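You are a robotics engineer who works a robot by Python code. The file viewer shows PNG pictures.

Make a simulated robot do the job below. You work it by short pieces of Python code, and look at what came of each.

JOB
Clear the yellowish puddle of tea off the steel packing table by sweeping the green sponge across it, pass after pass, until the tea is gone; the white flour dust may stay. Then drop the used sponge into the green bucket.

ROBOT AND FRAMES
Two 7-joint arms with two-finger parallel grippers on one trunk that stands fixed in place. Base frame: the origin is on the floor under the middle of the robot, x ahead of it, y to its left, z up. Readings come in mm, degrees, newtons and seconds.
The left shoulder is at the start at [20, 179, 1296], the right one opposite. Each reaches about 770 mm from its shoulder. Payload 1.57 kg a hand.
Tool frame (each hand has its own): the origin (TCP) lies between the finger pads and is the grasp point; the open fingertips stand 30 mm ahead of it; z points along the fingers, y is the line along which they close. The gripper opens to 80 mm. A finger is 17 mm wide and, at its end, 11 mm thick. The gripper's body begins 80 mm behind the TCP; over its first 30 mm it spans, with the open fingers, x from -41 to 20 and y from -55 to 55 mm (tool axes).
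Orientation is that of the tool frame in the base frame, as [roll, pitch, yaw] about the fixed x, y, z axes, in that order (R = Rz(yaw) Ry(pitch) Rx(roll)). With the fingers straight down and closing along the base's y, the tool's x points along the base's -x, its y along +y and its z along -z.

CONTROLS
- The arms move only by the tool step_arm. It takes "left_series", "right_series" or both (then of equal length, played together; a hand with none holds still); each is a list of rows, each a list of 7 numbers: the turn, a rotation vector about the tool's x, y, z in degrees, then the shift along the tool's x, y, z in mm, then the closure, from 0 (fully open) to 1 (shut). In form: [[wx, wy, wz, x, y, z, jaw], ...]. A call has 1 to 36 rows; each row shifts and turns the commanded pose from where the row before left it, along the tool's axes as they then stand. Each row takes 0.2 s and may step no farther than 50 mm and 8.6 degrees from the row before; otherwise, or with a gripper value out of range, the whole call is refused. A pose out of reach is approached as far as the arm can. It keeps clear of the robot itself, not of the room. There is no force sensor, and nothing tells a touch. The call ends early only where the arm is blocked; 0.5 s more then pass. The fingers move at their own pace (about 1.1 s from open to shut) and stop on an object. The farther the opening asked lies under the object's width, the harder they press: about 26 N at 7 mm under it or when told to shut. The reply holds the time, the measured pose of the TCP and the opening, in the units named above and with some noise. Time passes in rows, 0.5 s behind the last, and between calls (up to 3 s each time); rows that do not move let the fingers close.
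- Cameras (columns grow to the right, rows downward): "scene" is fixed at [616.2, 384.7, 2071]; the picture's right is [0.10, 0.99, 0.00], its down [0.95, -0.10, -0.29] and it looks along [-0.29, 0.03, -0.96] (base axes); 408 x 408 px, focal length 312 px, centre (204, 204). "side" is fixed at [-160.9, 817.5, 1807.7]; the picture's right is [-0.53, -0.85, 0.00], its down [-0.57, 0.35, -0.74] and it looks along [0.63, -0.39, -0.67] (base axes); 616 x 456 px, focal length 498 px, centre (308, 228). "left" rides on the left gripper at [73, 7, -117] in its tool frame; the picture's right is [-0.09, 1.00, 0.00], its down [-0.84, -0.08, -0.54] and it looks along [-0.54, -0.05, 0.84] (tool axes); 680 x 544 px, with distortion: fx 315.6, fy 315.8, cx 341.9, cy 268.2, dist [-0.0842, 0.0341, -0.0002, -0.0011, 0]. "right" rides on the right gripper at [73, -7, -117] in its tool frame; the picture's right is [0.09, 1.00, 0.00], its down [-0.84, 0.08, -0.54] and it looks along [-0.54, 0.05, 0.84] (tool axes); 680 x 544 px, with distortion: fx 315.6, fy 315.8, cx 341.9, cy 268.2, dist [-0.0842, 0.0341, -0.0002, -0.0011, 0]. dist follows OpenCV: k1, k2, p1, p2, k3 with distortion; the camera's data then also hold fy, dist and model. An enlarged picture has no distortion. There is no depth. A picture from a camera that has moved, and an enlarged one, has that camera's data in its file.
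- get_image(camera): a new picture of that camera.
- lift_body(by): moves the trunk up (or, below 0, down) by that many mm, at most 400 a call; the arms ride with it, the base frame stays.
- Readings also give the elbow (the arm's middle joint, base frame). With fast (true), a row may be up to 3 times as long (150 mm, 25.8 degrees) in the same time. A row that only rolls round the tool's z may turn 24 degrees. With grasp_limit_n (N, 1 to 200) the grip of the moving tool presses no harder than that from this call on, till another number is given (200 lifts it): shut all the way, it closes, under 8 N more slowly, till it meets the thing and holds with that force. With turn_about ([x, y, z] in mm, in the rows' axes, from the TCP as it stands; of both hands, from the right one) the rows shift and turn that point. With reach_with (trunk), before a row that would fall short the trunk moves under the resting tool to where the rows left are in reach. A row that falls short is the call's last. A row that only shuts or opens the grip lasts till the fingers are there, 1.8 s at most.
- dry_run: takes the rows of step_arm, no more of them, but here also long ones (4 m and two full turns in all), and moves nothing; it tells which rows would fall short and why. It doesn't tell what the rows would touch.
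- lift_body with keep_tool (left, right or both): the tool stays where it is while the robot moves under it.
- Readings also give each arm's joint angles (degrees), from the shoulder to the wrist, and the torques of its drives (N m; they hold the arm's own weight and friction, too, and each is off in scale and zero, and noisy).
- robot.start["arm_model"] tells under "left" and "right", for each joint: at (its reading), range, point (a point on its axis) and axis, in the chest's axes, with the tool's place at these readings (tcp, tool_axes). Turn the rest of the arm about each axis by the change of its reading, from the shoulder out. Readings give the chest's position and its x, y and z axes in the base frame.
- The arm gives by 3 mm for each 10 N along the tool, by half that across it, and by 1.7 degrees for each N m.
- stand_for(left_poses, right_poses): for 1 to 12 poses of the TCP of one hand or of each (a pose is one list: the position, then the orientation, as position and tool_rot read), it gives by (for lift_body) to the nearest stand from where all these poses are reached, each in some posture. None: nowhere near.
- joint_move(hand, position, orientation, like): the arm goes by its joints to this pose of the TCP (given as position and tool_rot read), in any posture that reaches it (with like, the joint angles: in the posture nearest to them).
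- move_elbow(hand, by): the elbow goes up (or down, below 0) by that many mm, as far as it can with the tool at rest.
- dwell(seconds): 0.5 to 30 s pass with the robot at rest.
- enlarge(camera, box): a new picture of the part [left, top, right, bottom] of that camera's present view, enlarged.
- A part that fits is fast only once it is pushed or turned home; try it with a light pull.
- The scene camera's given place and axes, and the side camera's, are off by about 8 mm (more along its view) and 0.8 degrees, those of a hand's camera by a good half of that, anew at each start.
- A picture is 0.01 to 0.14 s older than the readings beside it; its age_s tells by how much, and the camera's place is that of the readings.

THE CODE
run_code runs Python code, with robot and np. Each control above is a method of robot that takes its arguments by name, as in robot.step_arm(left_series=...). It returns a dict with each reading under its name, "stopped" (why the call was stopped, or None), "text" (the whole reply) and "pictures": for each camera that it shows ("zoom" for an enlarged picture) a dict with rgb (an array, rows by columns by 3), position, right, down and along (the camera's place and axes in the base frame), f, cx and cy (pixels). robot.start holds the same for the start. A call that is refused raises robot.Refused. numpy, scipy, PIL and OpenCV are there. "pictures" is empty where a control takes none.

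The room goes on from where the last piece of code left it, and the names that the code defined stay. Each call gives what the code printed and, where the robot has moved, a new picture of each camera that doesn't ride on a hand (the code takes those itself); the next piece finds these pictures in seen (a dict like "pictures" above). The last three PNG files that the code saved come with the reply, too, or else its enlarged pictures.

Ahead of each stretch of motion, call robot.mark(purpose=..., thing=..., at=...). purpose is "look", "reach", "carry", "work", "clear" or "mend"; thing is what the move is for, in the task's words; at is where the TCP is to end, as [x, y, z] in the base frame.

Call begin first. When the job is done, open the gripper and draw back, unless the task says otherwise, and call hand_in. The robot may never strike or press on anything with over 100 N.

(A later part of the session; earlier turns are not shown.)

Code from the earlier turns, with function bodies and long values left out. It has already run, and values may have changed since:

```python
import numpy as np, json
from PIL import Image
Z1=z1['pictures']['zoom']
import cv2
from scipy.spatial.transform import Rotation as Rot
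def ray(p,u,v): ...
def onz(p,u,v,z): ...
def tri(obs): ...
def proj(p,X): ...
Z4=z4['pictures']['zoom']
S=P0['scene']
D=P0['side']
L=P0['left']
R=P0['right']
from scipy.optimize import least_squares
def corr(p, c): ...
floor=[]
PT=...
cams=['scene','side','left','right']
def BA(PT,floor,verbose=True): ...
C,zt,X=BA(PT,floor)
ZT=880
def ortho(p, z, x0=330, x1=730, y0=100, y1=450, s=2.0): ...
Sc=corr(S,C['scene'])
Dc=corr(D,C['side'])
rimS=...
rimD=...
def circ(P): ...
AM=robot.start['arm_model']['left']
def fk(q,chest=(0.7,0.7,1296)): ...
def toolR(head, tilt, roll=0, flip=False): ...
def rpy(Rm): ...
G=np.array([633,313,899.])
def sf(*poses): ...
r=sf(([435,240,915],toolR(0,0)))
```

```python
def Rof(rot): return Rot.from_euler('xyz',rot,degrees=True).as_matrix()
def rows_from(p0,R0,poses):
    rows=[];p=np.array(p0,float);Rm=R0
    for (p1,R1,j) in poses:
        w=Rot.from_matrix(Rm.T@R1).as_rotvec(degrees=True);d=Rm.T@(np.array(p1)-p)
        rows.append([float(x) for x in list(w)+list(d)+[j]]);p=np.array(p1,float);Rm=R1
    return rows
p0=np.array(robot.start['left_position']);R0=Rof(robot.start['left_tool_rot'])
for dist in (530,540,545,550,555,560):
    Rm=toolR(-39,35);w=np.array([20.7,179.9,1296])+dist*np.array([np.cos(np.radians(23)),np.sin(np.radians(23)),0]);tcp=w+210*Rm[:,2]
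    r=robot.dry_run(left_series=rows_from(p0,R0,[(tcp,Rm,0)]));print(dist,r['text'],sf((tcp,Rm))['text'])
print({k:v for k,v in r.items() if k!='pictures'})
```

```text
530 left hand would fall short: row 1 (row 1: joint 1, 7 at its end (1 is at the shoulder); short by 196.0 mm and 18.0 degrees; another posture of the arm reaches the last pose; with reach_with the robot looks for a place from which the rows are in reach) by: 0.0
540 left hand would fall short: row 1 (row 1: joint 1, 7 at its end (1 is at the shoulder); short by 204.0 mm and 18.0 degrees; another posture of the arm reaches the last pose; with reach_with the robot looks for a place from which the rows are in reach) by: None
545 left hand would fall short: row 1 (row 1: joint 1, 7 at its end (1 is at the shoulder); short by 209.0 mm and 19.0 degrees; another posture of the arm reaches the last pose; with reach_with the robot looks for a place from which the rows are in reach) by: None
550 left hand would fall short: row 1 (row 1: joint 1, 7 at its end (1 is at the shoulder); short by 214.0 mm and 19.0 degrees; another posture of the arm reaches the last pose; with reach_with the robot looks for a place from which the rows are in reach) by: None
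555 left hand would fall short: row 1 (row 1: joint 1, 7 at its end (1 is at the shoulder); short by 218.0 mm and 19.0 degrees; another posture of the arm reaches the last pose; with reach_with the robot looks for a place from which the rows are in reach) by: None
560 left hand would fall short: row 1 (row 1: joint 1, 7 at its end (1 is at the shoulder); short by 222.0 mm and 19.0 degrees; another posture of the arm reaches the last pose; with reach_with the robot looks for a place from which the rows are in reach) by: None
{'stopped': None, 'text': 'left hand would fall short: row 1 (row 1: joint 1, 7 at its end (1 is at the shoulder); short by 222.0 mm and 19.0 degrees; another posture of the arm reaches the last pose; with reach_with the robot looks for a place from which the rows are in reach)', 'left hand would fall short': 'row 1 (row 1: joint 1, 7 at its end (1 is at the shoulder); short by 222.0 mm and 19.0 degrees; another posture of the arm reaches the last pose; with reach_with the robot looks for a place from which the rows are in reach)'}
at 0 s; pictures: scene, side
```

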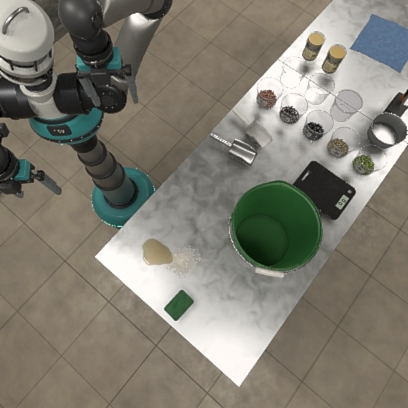

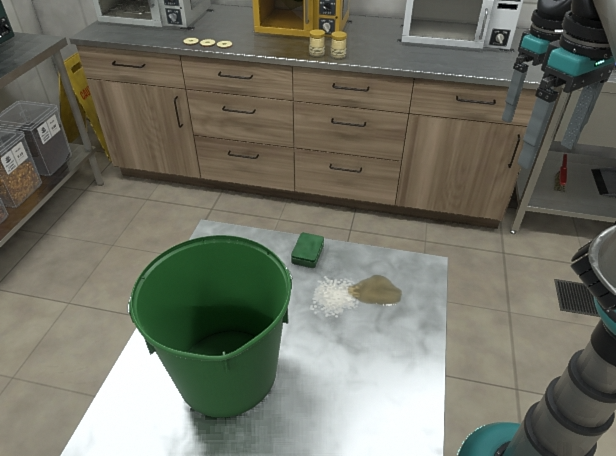

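```python
RG=np.array(AM['range'])
def ik(p,Rm,q0,chest,w=0.002):
    def f(q):
        t,Rt,_=fk(q,chest)
        return np.r_[(t-p),Rot.from_matrix(Rt.T@Rm).as_rotvec(degrees=True)*3,w*(q-q0)]
    s=least_squares(f,np.clip(q0,RG[:,0]+1,RG[:,1]-1),bounds=(RG[:,0],RG[:,1]))
    return s.x,np.linalg.norm(s.fun[:6])
CH=np.array([0.7,0.7,1106.])
rng=np.random.default_rng(0)
for flip in (False,True):
    Rm=toolR(-39,38,3,flip);tcp=G-20*Rm[:,2]
    out=[]
    for k in range(30):
        q,e=ik(tcp,Rm,rng.uniform(RG[:,0],RG[:,1]),CH)
        if e<1: out.append(q)
    out.sort(key=lambda q:(q[0]>0,q[2]))
    for q in out: print(flip,q.round(),'elbow',fk(q,CH)[2][3].round())
```

```text
False [ 106.   36. -147.   43.   -9.   47.  113.] elbow [ 262.  340. 1150.]
False [ 106.   36. -147.   43.   -9.   47.  113.] elbow [ 262.  340. 1150.]
False [ 106.   36. -147.   43.   -9.   47.  113.] elbow [ 262.  340. 1150.]
False [  91.   44. -101.   43.  -55.   54.  129.] elbow [ 250.  362. 1105.]
False [ 67.  35. -28.  43.  66. -77. -49.] elbow [ 258.  335. 1033.]
False [ 66.  33. -22.  43.  61. -79. -50.] elbow [ 260.  329. 1028.]
False [ 65.  31. -16.  43.  57. -81. -51.] elbow [ 262.  323. 1024.]
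False [ 64.  25.  -1.  43.  42. -85. -55.] elbow [ 270.  304. 1017.]
False [  64.   25.    1.   43. -139.   86.  125.] elbow [ 271.  302. 1017.]
False [  64.   24.    2.   43. -141.   86.  124.] elbow [ 272.  301. 1016.]
False [ 65.  22.   9.  43.  33. -88. -58.] elbow [ 275.  292. 1016.]
False [  66.   16.   23.   43. -162.   90.  117.] elbow [ 284.  273. 1018.]
False [  67.   16.   25.   43. -164.   91.  116.] elbow [ 285.  270. 1019.]
False [ 87.   3.  89.  43. 131.  83.  91.] elbow [ 310.  221. 1090.]
False [ 99.   6. 122.  43. -81. -71. -95.] elbow [ 307.  234. 1135.]
False [104.  11. 140.  43.  80.  63.  85.] elbow [ 300.  252. 1155.]
False [ 106.   13.  147.   43. -107.  -60.  -94.] elbow [ 297.  260. 1160.]
True [ 106.   36. -147.   43.   -9.   47.  -67.] elbow [ 262.  340. 1150.]
True [ 106.   36. -147.   43.   -9.   47.  -67.] elbow [ 262.  340. 1150.]
True [ 105.   37. -145.   43.  -11.   47.  -66.] elbow [ 261.  341. 1148.]
True [  98.   42. -120.   43.  142.  -50.  124.] elbow [ 253.  356. 1125.]
True [ 91.  44. -99.  43. 123. -55. 129.] elbow [ 250.  362. 1103.]
True [ 89.  44. -94.  43. -61.  56. -50.] elbow [ 249.  362. 1098.]
True [ 86.  44. -87.  43. -67.  58. -49.] elbow [ 249.  362. 1091.]
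True [ 86.  44. -87.  43. 113. -58. 131.] elbow [ 249.  362. 1091.]
True [ 86.  44. -86.  43. 113. -58. 131.] elbow [ 249.  362. 1090.]
True [ 83.  44. -80.  43. -72.  60. -48.] elbow [ 249.  362. 1084.]
True [ 82.  44. -76.  43. 104. -61. 133.] elbow [ 249.  361. 1079.]
True [ 76.  42. -61.  43.  93. -66. 133.] elbow [ 250.  357. 1064.]
True [ 74.  41. -55.  43. -91.  68. -47.] elbow [ 251.  354. 1058.]
True [ 67.  34. -25.  43.  65. -78. 131.] elbow [ 259.  333. 1031.]
True [ 65.  29. -10.  43.  50. -83. 128.] elbow [ 266.  315. 1021.]
True [ 64.  26.  -3.  43.  44. -85. 126.] elbow [ 269.  307. 1018.]
True [ 65.  22.   9.  43.  33. -88. 122.] elbow [ 275.  292. 1016.]
True [  65.   19.   15.   43. -153.   89.  -60.] elbow [ 279.  283. 1016.]
True [ 69.  11.  39.  43.   2. -91. 110.] elbow [ 293.  253. 1028.]
True [ 71.   9.  45.  43.  -4. -91. 107.] elbow [ 296.  247. 1033.]
True [ 95.   4. 110.  43. -70. -76.  87.] elbow [ 309.  227. 1120.]
True [ 97.   5. 117.  43. 104.  73. -94.] elbow [ 308.  231. 1129.]
True [100.   7. 125.  43. -84. -69.  85.] elbow [ 306.  237. 1139.]
True [ 106.   13.  147.   43. -107.  -60.   86.] elbow [ 297.  260. 1160.]
at 0 s; pictures: none, as the robot has not moved
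```

```python
BK=np.array([428,644.]);BR=146;BZ=1134
def bdist(p):
    r=np.linalg.norm(p[:2]-BK);rr=BR-(BR-108)*np.clip((BZ-p[2])/(BZ-880),0,1)
    if p[2]<=BZ: return r-rr
    return np.hypot(max(r-BR,0),p[2]-BZ)
def armclear(q,ch):
    t,Rt,pts=fk(q,ch);e,w=pts[3],pts[5]
    cam=t+Rt@np.array([73,7,-117])
    segs=[e+(w-e)*s for s in np.linspace(0,1,8)]+[w+(t-w)*s for s in np.linspace(0,1.15,8)]+[cam]
    return round(min(bdist(x) for x in segs))
Rg=toolR(-39,40,1,True);Gp=np.array([633,313,901.5]);Tg=Gp-19*Rg[:,2]
CH0=np.array([0.7,0.7,1296.]);CH=np.array([0.7,0.7,1126.])
Tpre=Tg+np.array([-20,-12,100+170])
qs=np.array(robot.start['left_joint angles'])
for like in ([100,41,-125,43,-30,49,-58],[90,44,-95,43,-60,56,-50]):
    q1,e=ik(Tpre,Rg,np.array(like,float),CH0);print(Tpre,q1.round(),e)
    for s in np.linspace(0,1,9):
        q=qs+(q1-qs)*s;t,Rt,pts=fk(q,CH0);d=(Tpre-p0)/np.linalg.norm(Tpre-p0)
        print('  ',t.round(),'z',Rt[:,2].round(1),'elbow',pts[3].round(),'off',np.linalg.norm(np.cross(t-p0,d)).round(),armclear(q,CH0))
    print('after lowering',armclear(q1,CH));qg,e=ik(Tg,Rg,q1,CH);print(qg.round(),e,armclear(qg,CH))
```

```text
[ 603.3  308.5 1186.1] [ 114.   46. -130.   55.  -35.   52.  -49.] 8.7059814008729e-05
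   [ 154.  232. 1457.] z [-0.  0. -1.] elbow [ -50.  343. 1529.] off 0.0 454
   [ 186.  300. 1453.] z [ 0.2 -0.4 -0.9] elbow [ -66.  396. 1473.] off 64.0 404
   [ 229.  363. 1423.] z [ 0.4 -0.6 -0.7] elbow [ -57.  437. 1411.] off 118.0 338
   [ 290.  402. 1371.] z [ 0.4 -0.7 -0.5] elbow [ -25.  463. 1354.] off 145.0 265
   [ 364.  404. 1308.] z [ 0.5 -0.8 -0.4] elbow [  26.  472. 1313.] off 134.0 202
   [ 438.  373. 1248.] z [ 0.5 -0.8 -0.4] elbow [  86.  465. 1294.] off 94.0 157
   [ 502.  329. 1200.] z [ 0.4 -0.8 -0.5] elbow [ 146.  444. 1298.] off 53.0 147
   [ 555.  302. 1174.] z [ 0.4 -0.6 -0.6] elbow [ 195.  413. 1325.] off 35.0 173
   [ 603.  308. 1186.] z [ 0.5 -0.4 -0.8] elbow [ 228.  373. 1369.] off 0.0 217
after lowering 120
[  96.   41. -123.   40.  -29.   50.  -62.] 0.00015598900549479536 115
[ 603.3  308.5 1186.1] [ 99.  50. -96.  55. -62.  61. -40.] 7.095678195127789e-05
   [ 154.  232. 1457.] z [-0.  0. -1.] elbow [ -50.  343. 1529.] off 0.0 454
   [ 187.  300. 1456.] z [ 0.2 -0.3 -0.9] elbow [ -62.  393. 1479.] off 66.0 403
   [ 228.  367. 1432.] z [ 0.4 -0.5 -0.8] elbow [ -55.  433. 1423.] off 124.0 339
   [ 282.  416. 1386.] z [ 0.5 -0.6 -0.6] elbow [ -28.  459. 1369.] off 161.0 267
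   [ 348.  435. 1326.] z [ 0.5 -0.6 -0.6] elbow [  16.  471. 1325.] off 167.0 198
   [ 421.  421. 1267.] z [ 0.5 -0.7 -0.5] elbow [  71.  468. 1297.] off 142.0 152
   [ 490.  384. 1219.] z [ 0.5 -0.6 -0.6] elbow [ 129.  452. 1289.] off 96.0 143
   [ 551.  341. 1190.] z [ 0.5 -0.6 -0.7] elbow [ 183.  423. 1299.] off 46.0 167
   [ 603.  308. 1186.] z [ 0.5 -0.4 -0.8] elbow [ 227.  385. 1325.] off 0.0 217
after lowering 115
[ 85.  43. -92.  40. -57.  56. -54.] 0.00013941726638238108 114
at 0 s; pictures: none, as the robot has not moved
```

```python
robot.mark(purpose='reach',thing='green sponge',at=Tg.round().tolist())
like=[105,48,-110,55,-50,57,-45]
r=robot.joint_move(hand='left',position=Tpre.round(1).tolist(),orientation=rpy(Rg),like=like)
print(r['text'])
rA=r
A=robot.get_image(camera='left')['pictures']['left']
print({a:b for a,b in A.items() if a!='rgb'})
Image.fromarray(A['rgb']).resize((1360,1088),Image.LANCZOS).save('A.png')
```

```text
t: 4.4
left_position: [603.7, 308.1, 1186.1]
left_tool_rot: [-178.5, -39.8, -39.9]
left_grip_width: 80.0
left_joint angles: [104.6, 49.1, -107.7, 54.5, -53.7, 57.9, -42.6]
left_joint torques: [14.21, -2.14, 5.1, -0.96, 0.42, -0.32, -0.02]
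left_elbow: [226.7, 382.0, 1338.4]
right_position: [338.9, 21.5, 1372.4]
right_tool_rot: [180.0, 0.1, 180.0]
right_grip_width: 80.0
right_joint angles: [122.2, 10.5, -75.1, 77.0, -60.9, 114.9, -102.6]
right_joint torques: [10.65, 2.43, 4.1, -1.95, 0.08, 0.12, -0.04]
right_elbow: [262.6, -203.8, 1457.7]
trunk travel left (down, up): [-349.0, 221.0]
chest position: [0.8, 0.9, 1295.8]
chest axes: [[1.0, 0.0, 0.0], [0.0, 1.0, -0.0002], [0.0, 0.0002, 1.0]]
{'position': array([ 582.9,  314.9, 1323.3]), 'right': array([-0.7, -0.7, -0.1]), 'down': array([-0.7,  0.7, -0.1]), 'along': array([ 0.1, -0. , -1. ]), 'f': 315.6, 'cx': 341.9, 'cy': 268.2, 'fy': 315.8, 'dist': array([-0.1,  0. , -0. , -0. ,  0. ]), 'model': 'radial', 'age_s': 0.04}
at 4 s; pictures: scene, side, A.png
```

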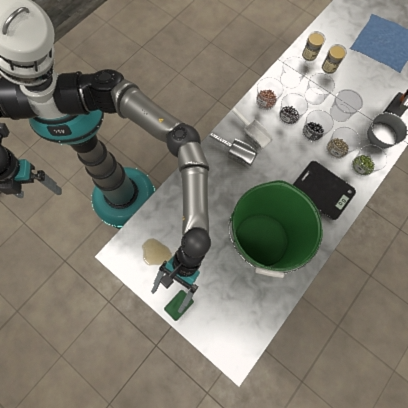

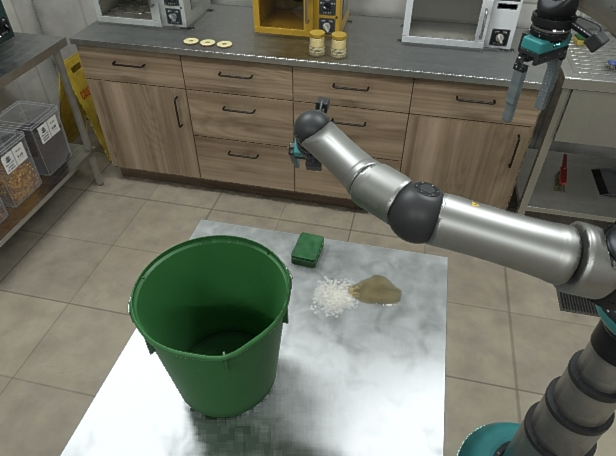

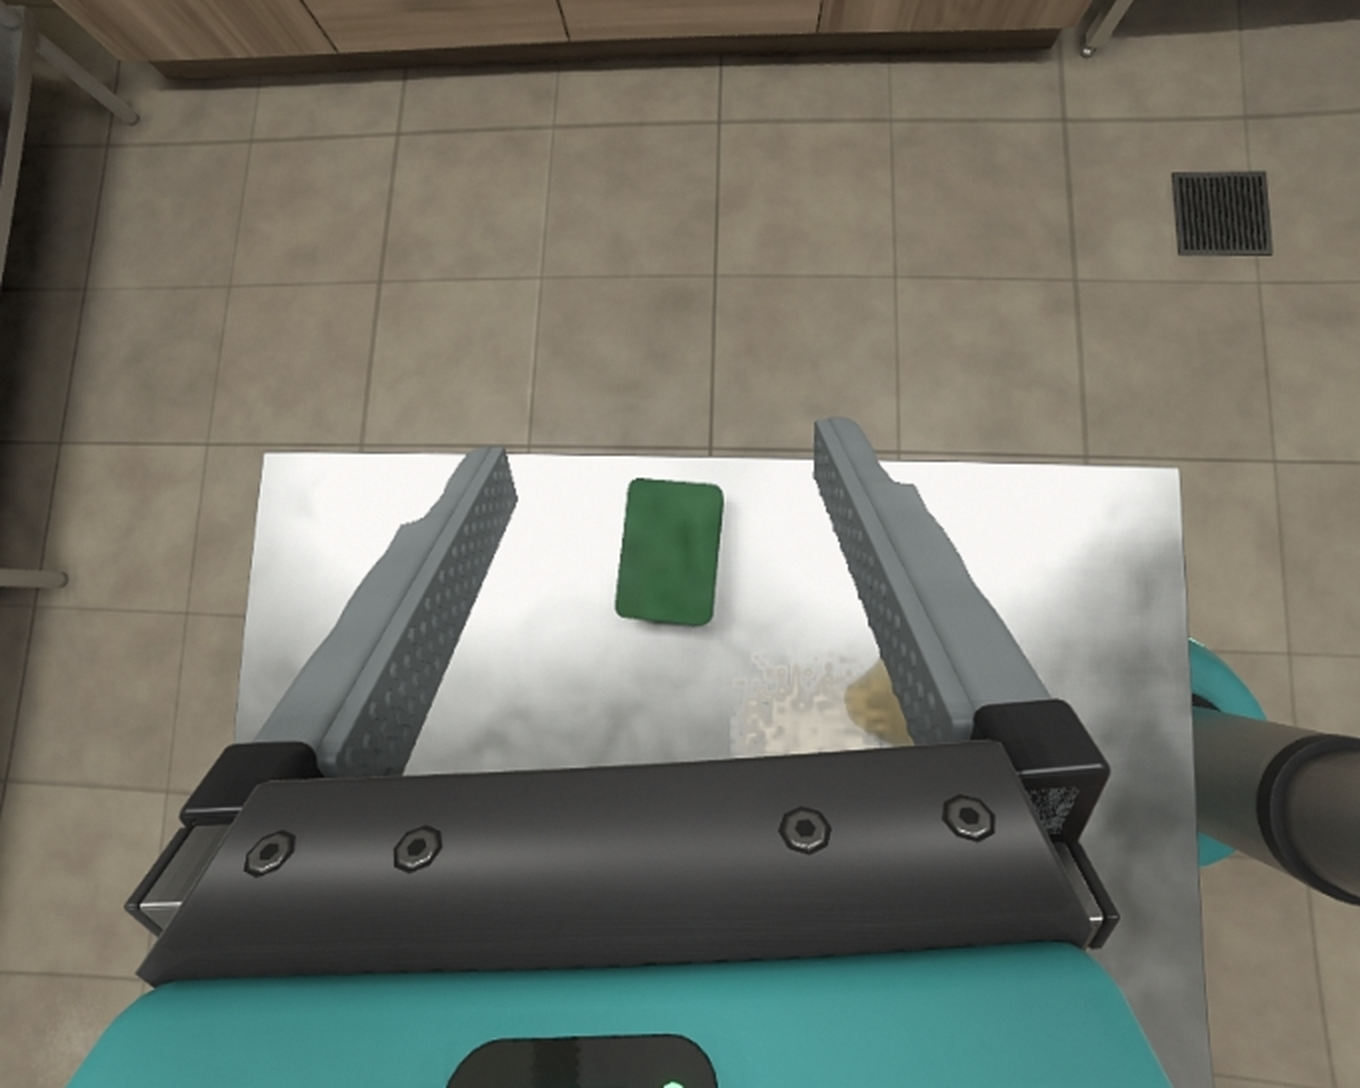

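```python
ZA=robot.enlarge(camera='left',box=[280,225,480,385])['pictures']['zoom']
Image.fromarray(ZA['rgb']).save('ZA.png')
for u,v in [(718,121),(713,275),(711,449),(1067,122),(1076,279),(398,131),(380,281),(362,444),(541,277),(895,277),(230,286),(1083,459)]:
    Xf=onz(A,u/2,v/2,0)[:2]-np.array([292,-461])
    i=round((Xf[0]+Xf[1])/2**.5/400);j=round((Xf[0]-Xf[1])/2**.5/400)
    floor.append(('left',A,u/2,v/2,i,j))
PT['tc1'][1].append(('left',A,1178/2,468.5/2));PT['tc2'][1].append(('left',A,264/2,453/2))
C,zt,X=BA(PT,floor)
Image.fromarray(ortho(corr(A,C['left']),zt['sponge'],550,720,230,400,4)).save('o1.png')
```

```text
floor side 517.0 386.5 [0.1 2.7]
floor side 12.5 378.5 [ 0.3 -1.3]
floor scene 61.333333333333336 357.6666666666667 [ 0.5 -1.4]
floor scene 24.666666666666668 224.33333333333334 [-1.3 -1. ]
floor scene 14.666666666666666 315.6666666666667 [ 2.4 -4.1]
floor left 533.5 61.0 [-1.  -1.2]
floor left 541.5 229.5 [ 1.5 -1.1]
s1 left [1.1 4. ]
s1 side [0.6 3.2]
s4 left [0.1 4.3]
cost 55.151455817588996 grid [ 292.7 -462.1   45.   400.2] {'floor': 0, 'table': 879.102714658468, 'sponge': 908.971388796372} sd 2.7661489308268528 3.2877223250100163
scene [0.48, 12.06, -2.45, 0.58, 0.86, -0.29]
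side [0.84, 1.42, 2.74, 0.33, 0.42, 0.25]
left [4.11, 0.65, -4.64, -0.22, 0.4, -0.02]
right [0.33, -0.09, -0.09, -0.39, -0.22, 0.16]
g1 [  320.8 -1093.9     0. ]
g2 [ 462.3 -953.7    0. ]
g3 [  601.4 -1091.5     0. ]
g4 [  459.7 -1235.2     0. ]
tc1 [430.6   9.  879.1]
tc2 [917.6 496.3 879.1]
speck [541.2 319.2 879.1]
s1 [579.7 327.2 909. ]
s2 [628.1 369.7 909. ]
s3 [689.7 298.7 909. ]
s4 [640.6 256.6 909. ]
at 4 s; pictures: ZA.png, o1.png
```

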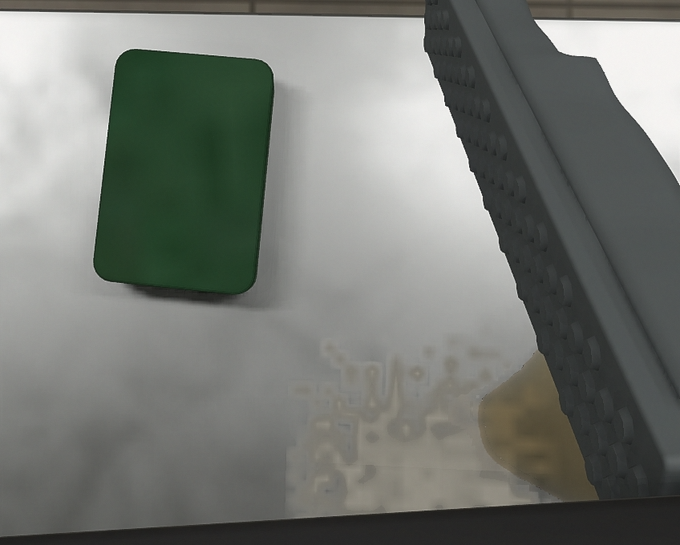

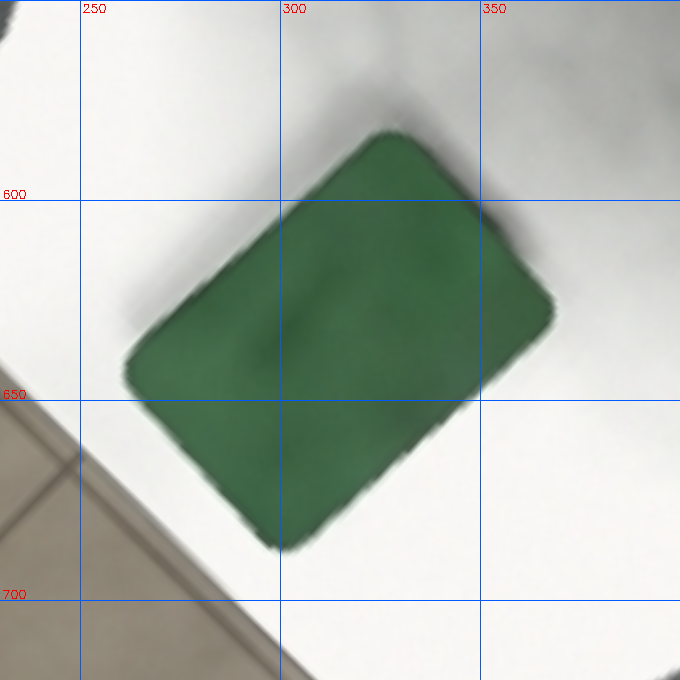

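```python
r=robot.lift_body(by=-170);print(r['text']);rB=r
B=robot.get_image(camera='left')['pictures']['left']
Image.fromarray(B['rgb']).resize((1360,1088),Image.LANCZOS).save('B.png')
ZB=robot.enlarge(camera='left',box=[230,170,450,346])['pictures']['zoom']
Image.fromarray(ZB['rgb']).save('ZB.png')
```

```text
t: 7.1
left_position: [603.0, 307.9, 1017.7]
left_tool_rot: [-178.6, -40.0, -40.0]
left_grip_width: 80.0
left_joint angles: [104.7, 49.1, -107.9, 54.5, -53.5, 57.8, -42.7]
left_joint torques: [13.45, -1.85, 4.81, -0.63, 0.39, -0.47, -0.02]
left_elbow: [231.3, 380.3, 1169.7]
right_position: [339.0, 22.1, 1204.0]
right_tool_rot: [180.0, 0.1, 180.0]
right_grip_width: 80.0
right_joint angles: [122.1, 10.5, -74.8, 77.0, -61.1, 115.1, -102.6]
right_joint torques: [10.08, 3.16, 3.91, -1.44, -0.03, -0.04, 0.04]
right_elbow: [263.3, -203.0, 1287.9]
trunk travel left (down, up): [-179.0, 391.0]
chest position: [0.1, -0.2, 1126.8]
chest axes: [[1.0, 0.0, 0.0], [0.0, 1.0, 0.0], [0.0, 0.0, 1.0]]
at 7 s; pictures: scene, side, B.png, ZB.png
```

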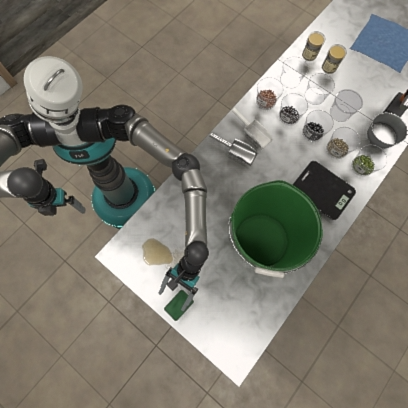

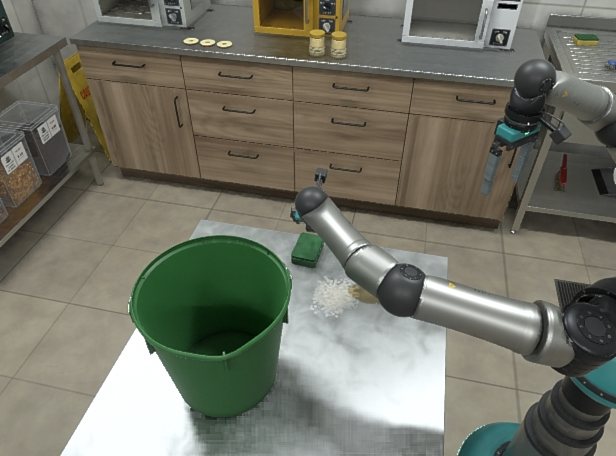

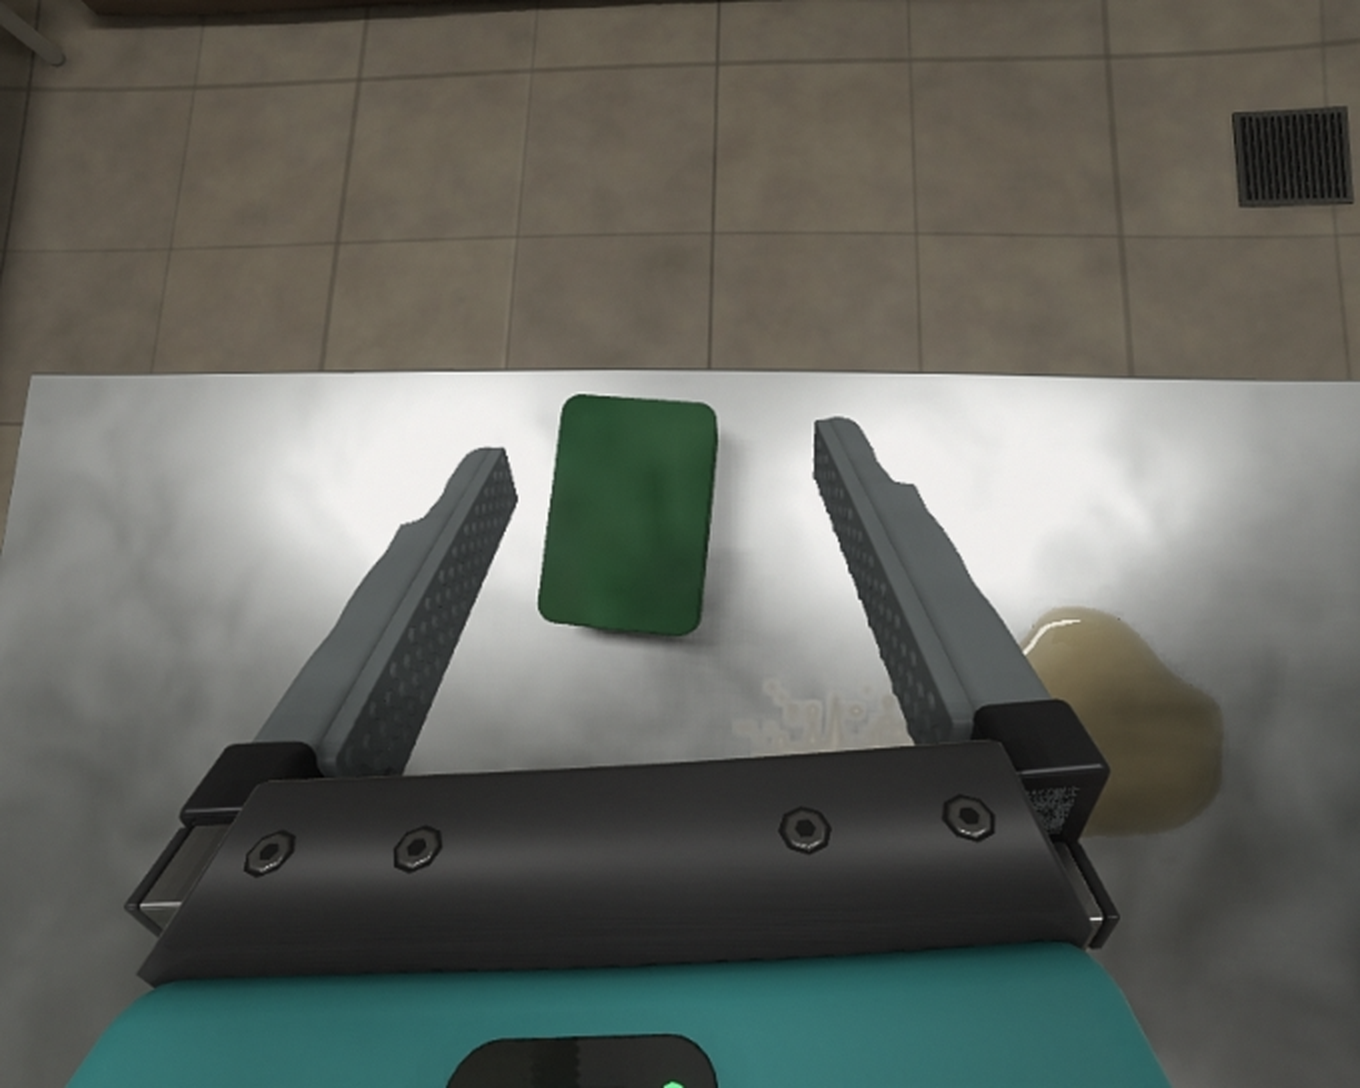

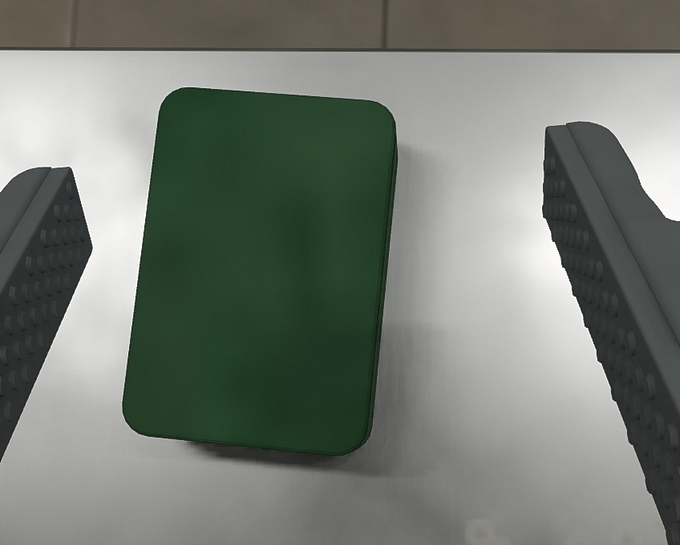

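```python
def sponge_rect(p,z):
    im=p['rgb'].astype(int);m=((im[...,1]-im[...,0]>12)&(im[...,1]-im[...,2]>8)).astype('u1')
    m=cv2.morphologyEx(m,cv2.MORPH_OPEN,np.ones((3,3)))
    cs,_=cv2.findContours(m,cv2.RETR_EXTERNAL,cv2.CHAIN_APPROX_NONE);c=max(cs,key=cv2.contourArea)[:,0]+.5
    P=np.array([onz(p,u,v,z)[:2] for u,v in c],'f4');(cx,cy),(w,h),a=cv2.minAreaRect(P)
    return np.round([cx,cy,w,h,a],1)
for z in (905,909,913,917):
    print(z,sponge_rect(corr(ZA,C['left']),z),sponge_rect(corr(ZB,C['left']),z),sponge_rect(ZA,z),sponge_rect(ZB,z))
pB=np.array(rB['left_position']);RB=Rof(rB['left_tool_rot'])
for nm,c in (('nom',np.zeros(6)),('fit',C['left'])):
    q=corr(ZB,c)
    for u,v in [(70,167),(92,248),(546,127),(543,212)]:
        o,d=ray(q,u,v);o=RB.T@(o-pB);d=RB.T@d
        print(nm,(o+d*(30-o[2])/d[2]).round(1),end=' ')
    print()
```

```text
905 [635.7 314.4  65.9  95.8  41.4] [635.  314.5  67.1  96.7  41.2] [642.4 317.9  65.4  95.   41.3] [640.  317.5  66.2  95.4  41.2]
909 [635.2 314.4  65.3  94.9  41.4] [634.1 314.4  66.   95.2  41.2] [641.8 317.8  64.8  94.1  41.3] [639.1 317.4  65.1  93.9  41.2]
913 [634.7 314.4  64.7  94.   41.4] [633.2 314.4  64.9  93.7  41.2] [641.3 317.8  64.2  93.2  41.3] [638.1 317.4  64.1  92.3  41.2]
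917 [634.1 314.3  64.   93.1  41.4] [632.3 314.4  63.9  92.1  41.2] [640.7 317.8  63.5  92.3  41.3] [637.2 317.3  63.   90.8  41.2]
nom [  8.2 -47.1  30. ] nom [ -7.6 -47.1  30. ] nom [ 8.2 32.9 30. ] nom [-7.6 32.7 30. ] 
fit [  7.1 -43.2  30. ] fit [ -9.2 -43.2  30. ] fit [ 7.2 39.1 30. ] fit [-9.1 39.  30. ]
at 7 s; pictures: none, as the robot has not moved
```

```python
def edge_pts(p):
    im=p['rgb'].astype(int);m=((im[...,1]-im[...,0]>12)&(im[...,1]-im[...,2]>8)).astype('u1')
    m=cv2.morphologyEx(m,cv2.MORPH_OPEN,np.ones((3,3)))
    cs,_=cv2.findContours(m,cv2.RETR_EXTERNAL,cv2.CHAIN_APPROX_NONE);return max(cs,key=cv2.contourArea)[:,0]+.5
# sharp corners of the top face = intersections of edge lines, via rectangle on the plane
def rect_px(p,z):
    q=corr(p,C['left']);P=np.array([onz(q,u,v,z)[:2] for u,v in edge_pts(p)],'f4')
    (cx,cy),(w,h),a=cv2.minAreaRect(P);bp=cv2.boxPoints(((cx,cy),(w-.3,h-.3),a))
    out={}
    for n in ('s1','s2','s3','s4'):
        b=min(bp,key=lambda b:np.linalg.norm(b-X[n][:2]));out[n]=proj(q,[b[0],b[1],z])
    return out
PT2={k:(v[0],list(v[1])) for k,v in PT.items()}
for p in (ZA,ZB):
    for n,uv in rect_px(p,911).items(): PT2[n][1].append(('left',p,uv[0],uv[1]))
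PT2['tc2'][1].append(('left',B,32/2,375/2))
floor2=[f for f in floor if not (f[0]=='side' and f[2]==517) and not(f[0]=='scene' and f[2]<15)]
for u,v in [(717,62),(713,233),(1108,55),(1121,236),(359,78),(337,243),(518,236),(917,232),(171,249)]:
    Xf=onz(B,u/2,v/2,0)[:2]-np.array([292,-461])
    i=round((Xf[0]+Xf[1])/2**.5/400);j=round((Xf[0]-Xf[1])/2**.5/400)
    floor2.append(('left',B,u/2,v/2,i,j))
pR=np.array(robot.start['right_position']);RR=Rof(robot.start['right_tool_rot'])
KN=[('left',ZB,pB+RB@np.array(t),uv,2.5) for t,uv in [((8,-40,30),(70,167)),((-8,-40,30),(92,248)),((8,40,30),(546,127)),((-8,40,30),(543,212))]]
KN+=[('right',R,pR+RR@np.array(t),np.array(uv)/2,.9) for t,uv in [((8,-40,30),(532,421)),((-8,-40,30),(535,470)),((8,40,30),(847,448)),((-8,40,30),(834,500))]]
def BA2(PT,floor,KN):
    names=list(PT)
    def unpack(x):
        C={c:x[6*i:6*i+6] for i,c in enumerate(cams)}
        g=x[24:28];zt={'floor':0,'table':x[28],'sponge':x[29]}
        X={n:np.array([x[30+3*i],x[31+3*i],zt.get(PT[n][0],x[32+3*i])]) for i,n in enumerate(names)}
        return C,g,zt,X
    x0=np.zeros(30+3*len(names));x0[24:28]=[292,-461,45,400];x0[28]=880;x0[29]=910
    for i,n in enumerate(names):
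        zk,ob=PT[n]
        x0[30+3*i:33+3*i]=onz(ob[0][1],ob[0][2],ob[0][3],{'floor':0,'table':880,'sponge':910}[zk]) if zk!='free' else tri([o[1:] for o in ob])[0]
    def res(x,show=False):
        C,g,zt,X=unpack(x);r=[]
        for c in cams:
            k=1 if c in('scene','side') else .6
            r+=list(C[c][:3]/(np.array([6,6,9])*k))+list(C[c][3:]/(.6*k))
        a=np.radians(g[2]);e1=np.array([np.cos(a),np.sin(a),0]);e2=np.array([np.sin(a),-np.cos(a),0])
        for c,p,u,v,i,j in floor:
            e=proj(corr(p,C[c]),np.array([g[0],g[1],0])+g[3]*(i*e1+j*e2))-[u,v];r+=list(e/.9)
        for c,p,Xk,uv,s in KN:
            e=proj(corr(p,C[c]),Xk)-uv;r+=list(e/s)
            if show: print('known',c,e)
        for i,n in enumerate(names):
            if PT[n][0]!='free': r.append((x[32+3*i]-X[n][2])*.01)
            for c,p,u,v in PT[n][1]:
                e=proj(corr(p,C[c]),X[n])-[u,v];s=.7 if p['f']<600 else 2
                r+=list(e/s)
                if show and np.abs(e).max()>1.7*s: print(n,c,e)
        return np.array(r)
    s=least_squares(res,x0,loss='soft_l1');res(s.x,True)
    cov=np.linalg.pinv(s.jac.T@s.jac);C,g,zt,X=unpack(s.x)
    print('cost',s.cost,'grid',g,zt,'sd',np.sqrt(cov[28,28]),np.sqrt(cov[29,29]))
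    for c in cams: print(c,C[c].round(2).tolist())
    for n in names: print(n,X[n])
    return C,zt,X
C,zt,X=BA2(PT2,floor2,KN)
for z in (906,909,912,915):
    print(z,sponge_rect(corr(ZA,C['left']),z),sponge_rect(corr(ZB,C['left']),z))
zz=robot.enlarge(camera='side',box=[272,222,342,274])['pictures']['zoom']
```

```text
known left [ 2.3 -0.2]
known left [2.2 0.2]
known left [-0.6 -0.5]
known left [ 0.2 -0.2]
known right [ 0.2 -0.3]
known right [-0.2  3.6]
known right [ 0.1 -0.8]
known right [-0.   0.2]
s1 side [1.2 4.3]
s4 left [-1.5  4.8]
cost 45.348639296626644 grid [ 292.2 -459.6   44.9  398.9] {'floor': 0, 'table': 876.387354330313, 'sponge': 906.9836291701783} sd 1.4843888246165713 1.9459144476581136
scene [1.04, 13.13, 0.11, 0.57, 0.8, -0.29]
side [-0.04, 2.97, 8.04, 0.35, 0.48, 0.23]
left [6.06, -0.86, -1.55, -0.26, 0.3, 0.08]
right [-0.45, 0.72, 0.66, -0.31, -0.18, 0.19]
g1 [  319.3 -1092.2     0. ]
g2 [ 461.6 -952.7    0. ]
g3 [  600.1 -1090.1     0. ]
g4 [  457.9 -1233.3     0. ]
tc1 [431.2   8.6 876.4]
tc2 [917.8 494.1 876.4]
speck [542.2 319.5 876.4]
s1 [579.1 326.6 907. ]
s2 [628.1 369.4 907. ]
s3 [690.2 298.3 907. ]
s4 [641.1 255.6 907. ]
906 [635.7 312.6  65.3  94.9  41.3] [634.4 312.3  66.   95.2  41.1]
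909 [635.3 312.6  64.8  94.2  41.3] [633.8 312.3  65.2  94.   41.1]
912 [634.9 312.5  64.4  93.6  41.3] [633.1 312.3  64.4  92.9  41.1]
915 [634.5 312.5  63.9  92.9  41.3] [632.4 312.2  63.6  91.8  41.1]
at 7 s; pictures: 077_zoom.png
```

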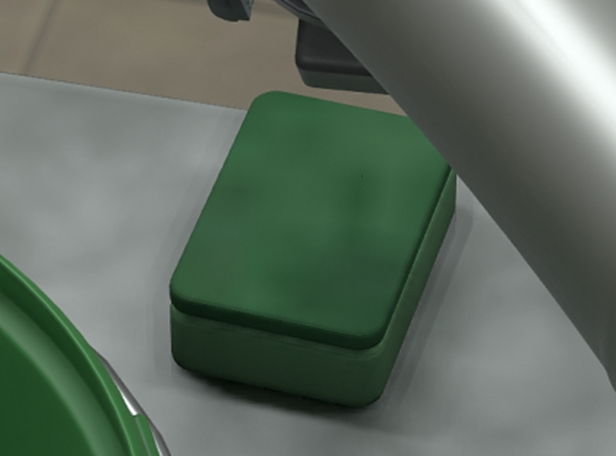

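```python
q=corr(zz,C['side'])
t=onz(q,275,317,908)
for h in (28,31,34,37): print(h,proj(q,t-[0,0,h]))
Gp=np.array([633.3,313.3,899.5]);Rg=toolR(-40,40,1,True);Tg=Gp-19*Rg[:,2]
w=Tg-210*Rg[:,2];print(Tg,w,np.linalg.norm(w-[20,179,1126.8]))
for sy in (-1,1):
    print([ (Tg+Rg@np.array([sx*8.5,sy*40,30])).round(1) for sx in (-1,1)])
from scipy.spatial.transform import Slerp
from scipy.interpolate import CubicSpline
def ease(n): 
    s=np.arange(1,n+1)/n;return s*s*(3-2*s)
def slerp(Ra,Rb,s): return Ra@Rot.from_rotvec(Rot.from_matrix(Ra.T@Rb).as_rotvec()*s).as_matrix()
def bez(P,s):
    P=[np.array(p,float) for p in P]
    while len(P)>1: P=[a+(b-a)*s for a,b in zip(P[:-1],P[1:])]
    return P[0]
poses=[(bez([pB,Tg+[0,0,85],Tg+[0,0,55],Tg],s),slerp(RB,Rg,min(1,s*2)),0) for s in ease(10)]
for p in poses: print(p[0])
rows=rows_from(pB,RB,poses)
print(robot.dry_run(left_series=rows)['text'])
```

```text
28 [275.4 384.9]
31 [275.4 392. ]
34 [275.4 399.1]
37 [275.5 406.2]
[623.8 321.  914.1] [ 518.6  405.6 1074.9] 550.0930353199201
[array([659.6, 343.8, 886.3]), array([669.4, 335.2, 897.2])]
[array([608.2, 282.5, 884.9]), array([618. , 274. , 895.8])]
[ 604.7  309.  1016.1]
[ 608.8  311.6 1011.5]
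[ 613.8  314.7 1003.9]
[618.1 317.4 993.2]
[621.2 319.3 979.5]
[622.9 320.4 963.4]
[623.6 320.8 946.3]
[623.8 320.9 930.4]
[623.8 321.  918.6]
[623.8 321.  914.1]
every row is in reach
at 7 s; pictures: scene, side
```

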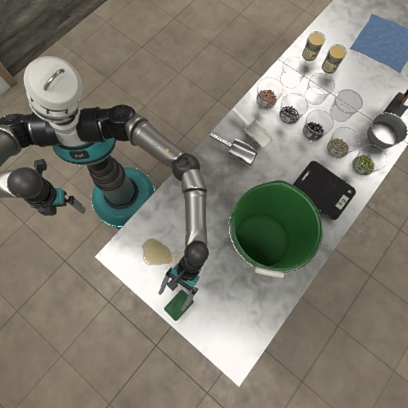

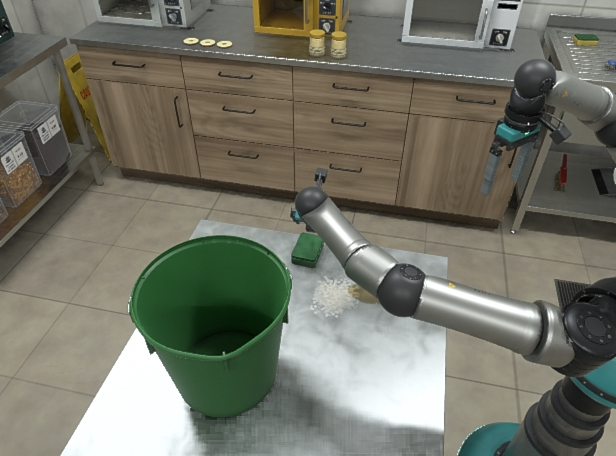

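```python
robot.mark(purpose='reach',thing='green sponge',at=Tg.round().tolist())
r=robot.step_arm(left_series=rows);print(r['text']);rC=r
Cc=robot.get_image(camera='left')['pictures']['left']
Image.fromarray(Cc['rgb']).resize((1360,1088),Image.LANCZOS).save('C.png')
for z in (906,909,912): print(z,sponge_rect(corr(Cc,C['left']),z))
```

```text
t: 9.5
left_position: [624.4, 321.4, 912.3]
left_tool_rot: [-178.6, -39.9, -41.1]
left_grip_width: 80.0
left_joint angles: [87.5, 40.8, -101.1, 34.8, -46.9, 55.7, -60.0]
left_joint torques: [14.64, 0.06, 3.79, -0.84, 0.55, -0.16, -0.02]
left_elbow: [257.4, 347.5, 1108.8]
right_position: [339.1, 22.0, 1203.5]
right_tool_rot: [180.0, 0.1, 180.0]
right_grip_width: 80.0
right_joint angles: [122.0, 10.5, -74.8, 77.0, -61.1, 115.1, -102.5]
right_joint torques: [10.25, 2.58, 4.05, -1.54, 0.03, 0.08, 0.02]
right_elbow: [263.3, -203.0, 1287.9]
left joints allow a turn about the tool's z of: [110.0, -240.0]
trunk travel left (down, up): [-179.0, 391.0]
chest position: [0.0, -0.1, 1126.7]
chest axes: [[1.0, 0.0, 0.0001], [0.0, 1.0, -0.0001], [-0.0001, 0.0001, 1.0]]
906 [636.  311.8  65.3  95.8  41. ]
909 [635.2 312.   64.   93.8  41. ]
912 [634.5 312.2  62.6  91.9  41. ]
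at 9 s; pictures: scene, side, C.png
```

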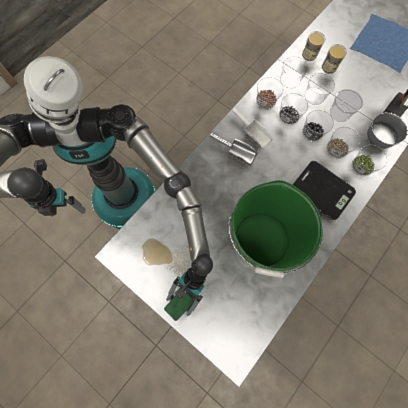

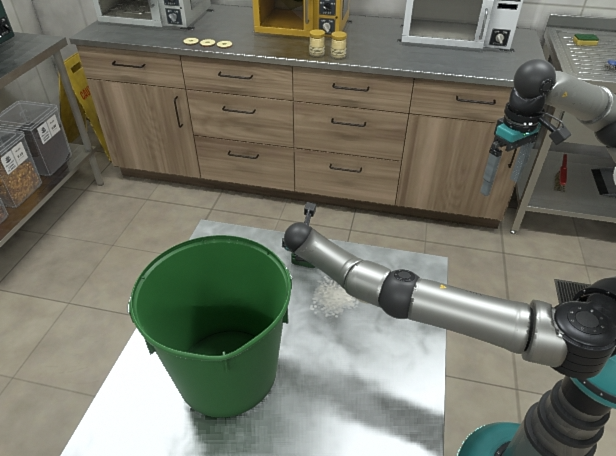

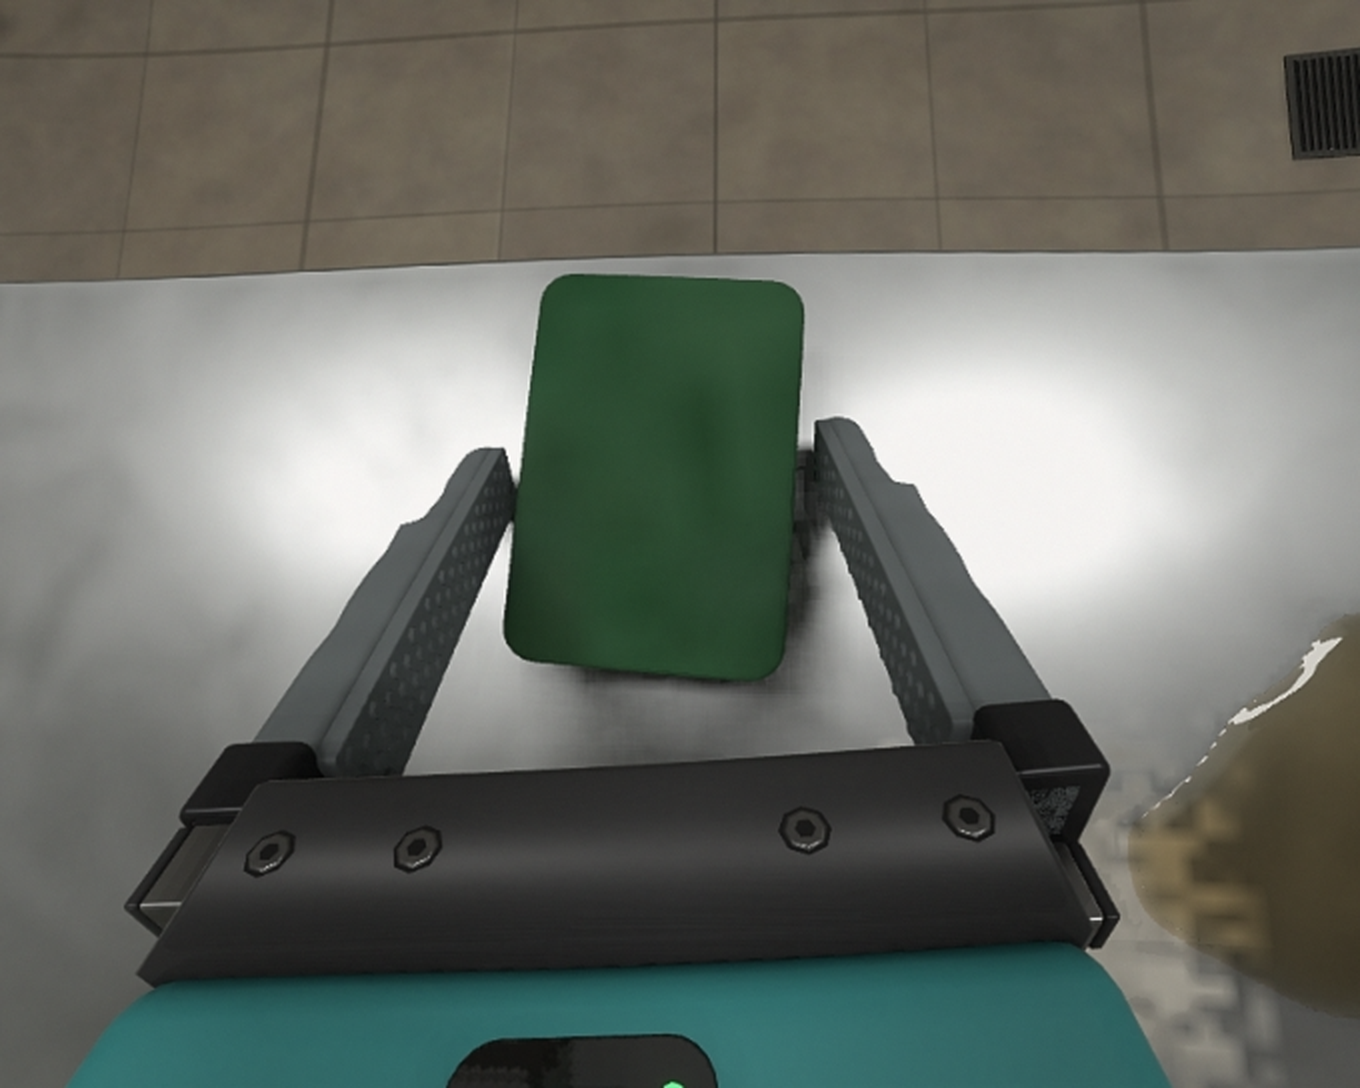

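```python
r=robot.step_arm(left_series=[[0,0,0,0,0,0,1]]);print(r['text']);rD=r
Dd=robot.get_image(camera='left')['pictures']['left']
Image.fromarray(Dd['rgb']).resize((1360,1088),Image.LANCZOS).save('D.png')
for z in (906,908,910): print(z,sponge_rect(corr(Dd,C['left']),z))
```

```text
t: 11.6
left_position: [625.4, 321.1, 913.0]
left_tool_rot: [-178.6, -40.2, -41.0]
left_grip_width: 22.3
left_joint angles: [87.6, 40.8, -101.0, 34.9, -47.0, 55.7, -59.9]
left_joint torques: [12.38, 0.53, 2.85, -0.15, 0.18, -0.07, -0.01]
left_elbow: [256.9, 349.5, 1110.6]
right_position: [338.7, 21.8, 1203.6]
right_tool_rot: [180.0, 0.1, 180.0]
right_grip_width: 80.0
right_joint angles: [122.0, 10.5, -74.8, 77.1, -61.1, 115.1, -102.5]
right_joint torques: [10.51, 2.53, 4.12, -1.67, 0.03, 0.06, 0.01]
right_elbow: [263.3, -203.0, 1287.9]
left joints allow a turn about the tool's z of: [110.0, -240.0]
trunk travel left (down, up): [-179.0, 391.0]
chest position: [-0.1, -0.3, 1126.7]
chest axes: [[1.0, 0.0, 0.0002], [0.0, 1.0, 0.0001], [-0.0002, -0.0001, 1.0]]
906 [631.9 305.5  61.  105.9  57.6]
908 [631.5 305.7  60.1 104.4  57.6]
910 [631.  306.   59.3 103.   57.6]
at 12 s; pictures: scene, side, D.png
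```

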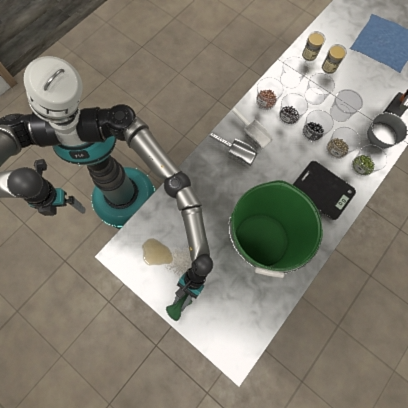

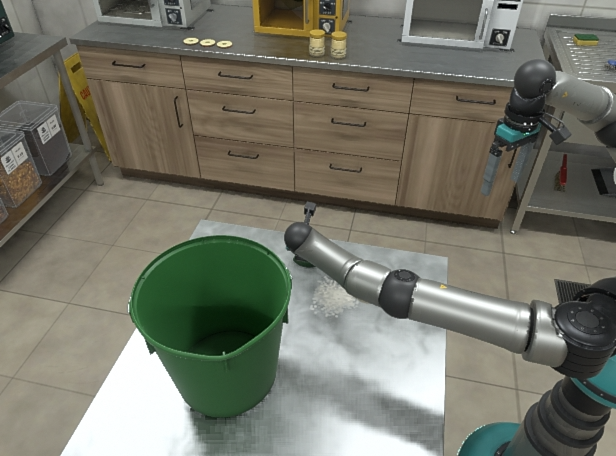

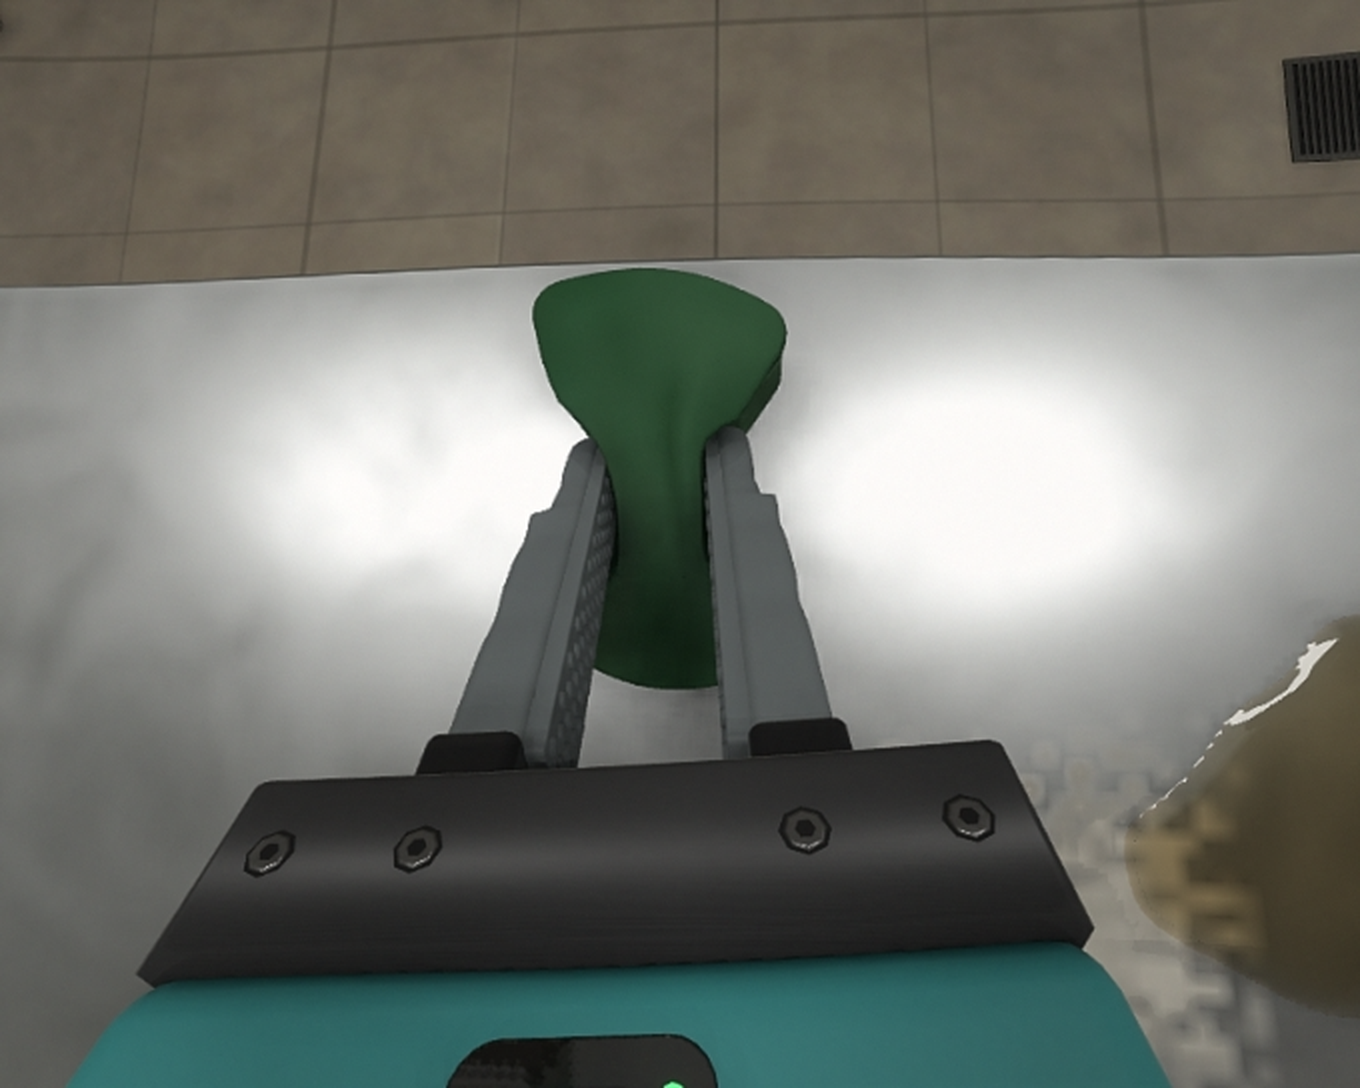

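```python
robot.mark(purpose='mend',thing='green sponge',at=Tg.round().tolist())
JAW=0.43
r=robot.step_arm(left_series=[[0,0,0,0,0,0,JAW]]);print(r['text']);rE=r
E=robot.get_image(camera='left')['pictures']['left']
Image.fromarray(E['rgb']).resize((1360,1088),Image.LANCZOS).save('E.png')
for z in (906,908,910): print(z,sponge_rect(corr(E,C['left']),z))
```

```text
t: 12.1
left_position: [624.2, 321.2, 912.8]
left_tool_rot: [-178.5, -40.1, -41.0]
left_grip_width: 47.5
left_joint angles: [87.5, 41.3, -101.1, 35.9, -47.1, 55.1, -59.7]
left_joint torques: [13.44, 0.29, 3.16, -0.85, 0.29, -0.12, -0.01]
left_elbow: [255.6, 350.8, 1111.3]
right_position: [338.9, 21.8, 1203.5]
right_tool_rot: [180.0, 0.1, 180.0]
right_grip_width: 80.0
right_joint angles: [122.0, 10.5, -74.8, 77.1, -61.1, 115.1, -102.5]
right_joint torques: [10.56, 2.54, 4.02, -1.79, 0.04, 0.07, -0.01]
right_elbow: [263.3, -203.0, 1287.9]
left joints allow a turn about the tool's z of: [110.0, -240.0]
trunk travel left (down, up): [-179.0, 391.0]
chest position: [0.0, -0.3, 1126.7]
chest axes: [[1.0, 0.0, 0.0001], [0.0, 1.0, 0.0001], [-0.0001, -0.0001, 1.0]]
906 [635.3 312.7  64.8  98.2  43.5]
908 [634.8 312.8  63.9  96.9  43.5]
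910 [634.3 312.9  63.   95.5  43.5]
at 12 s; pictures: scene, side, E.png
```

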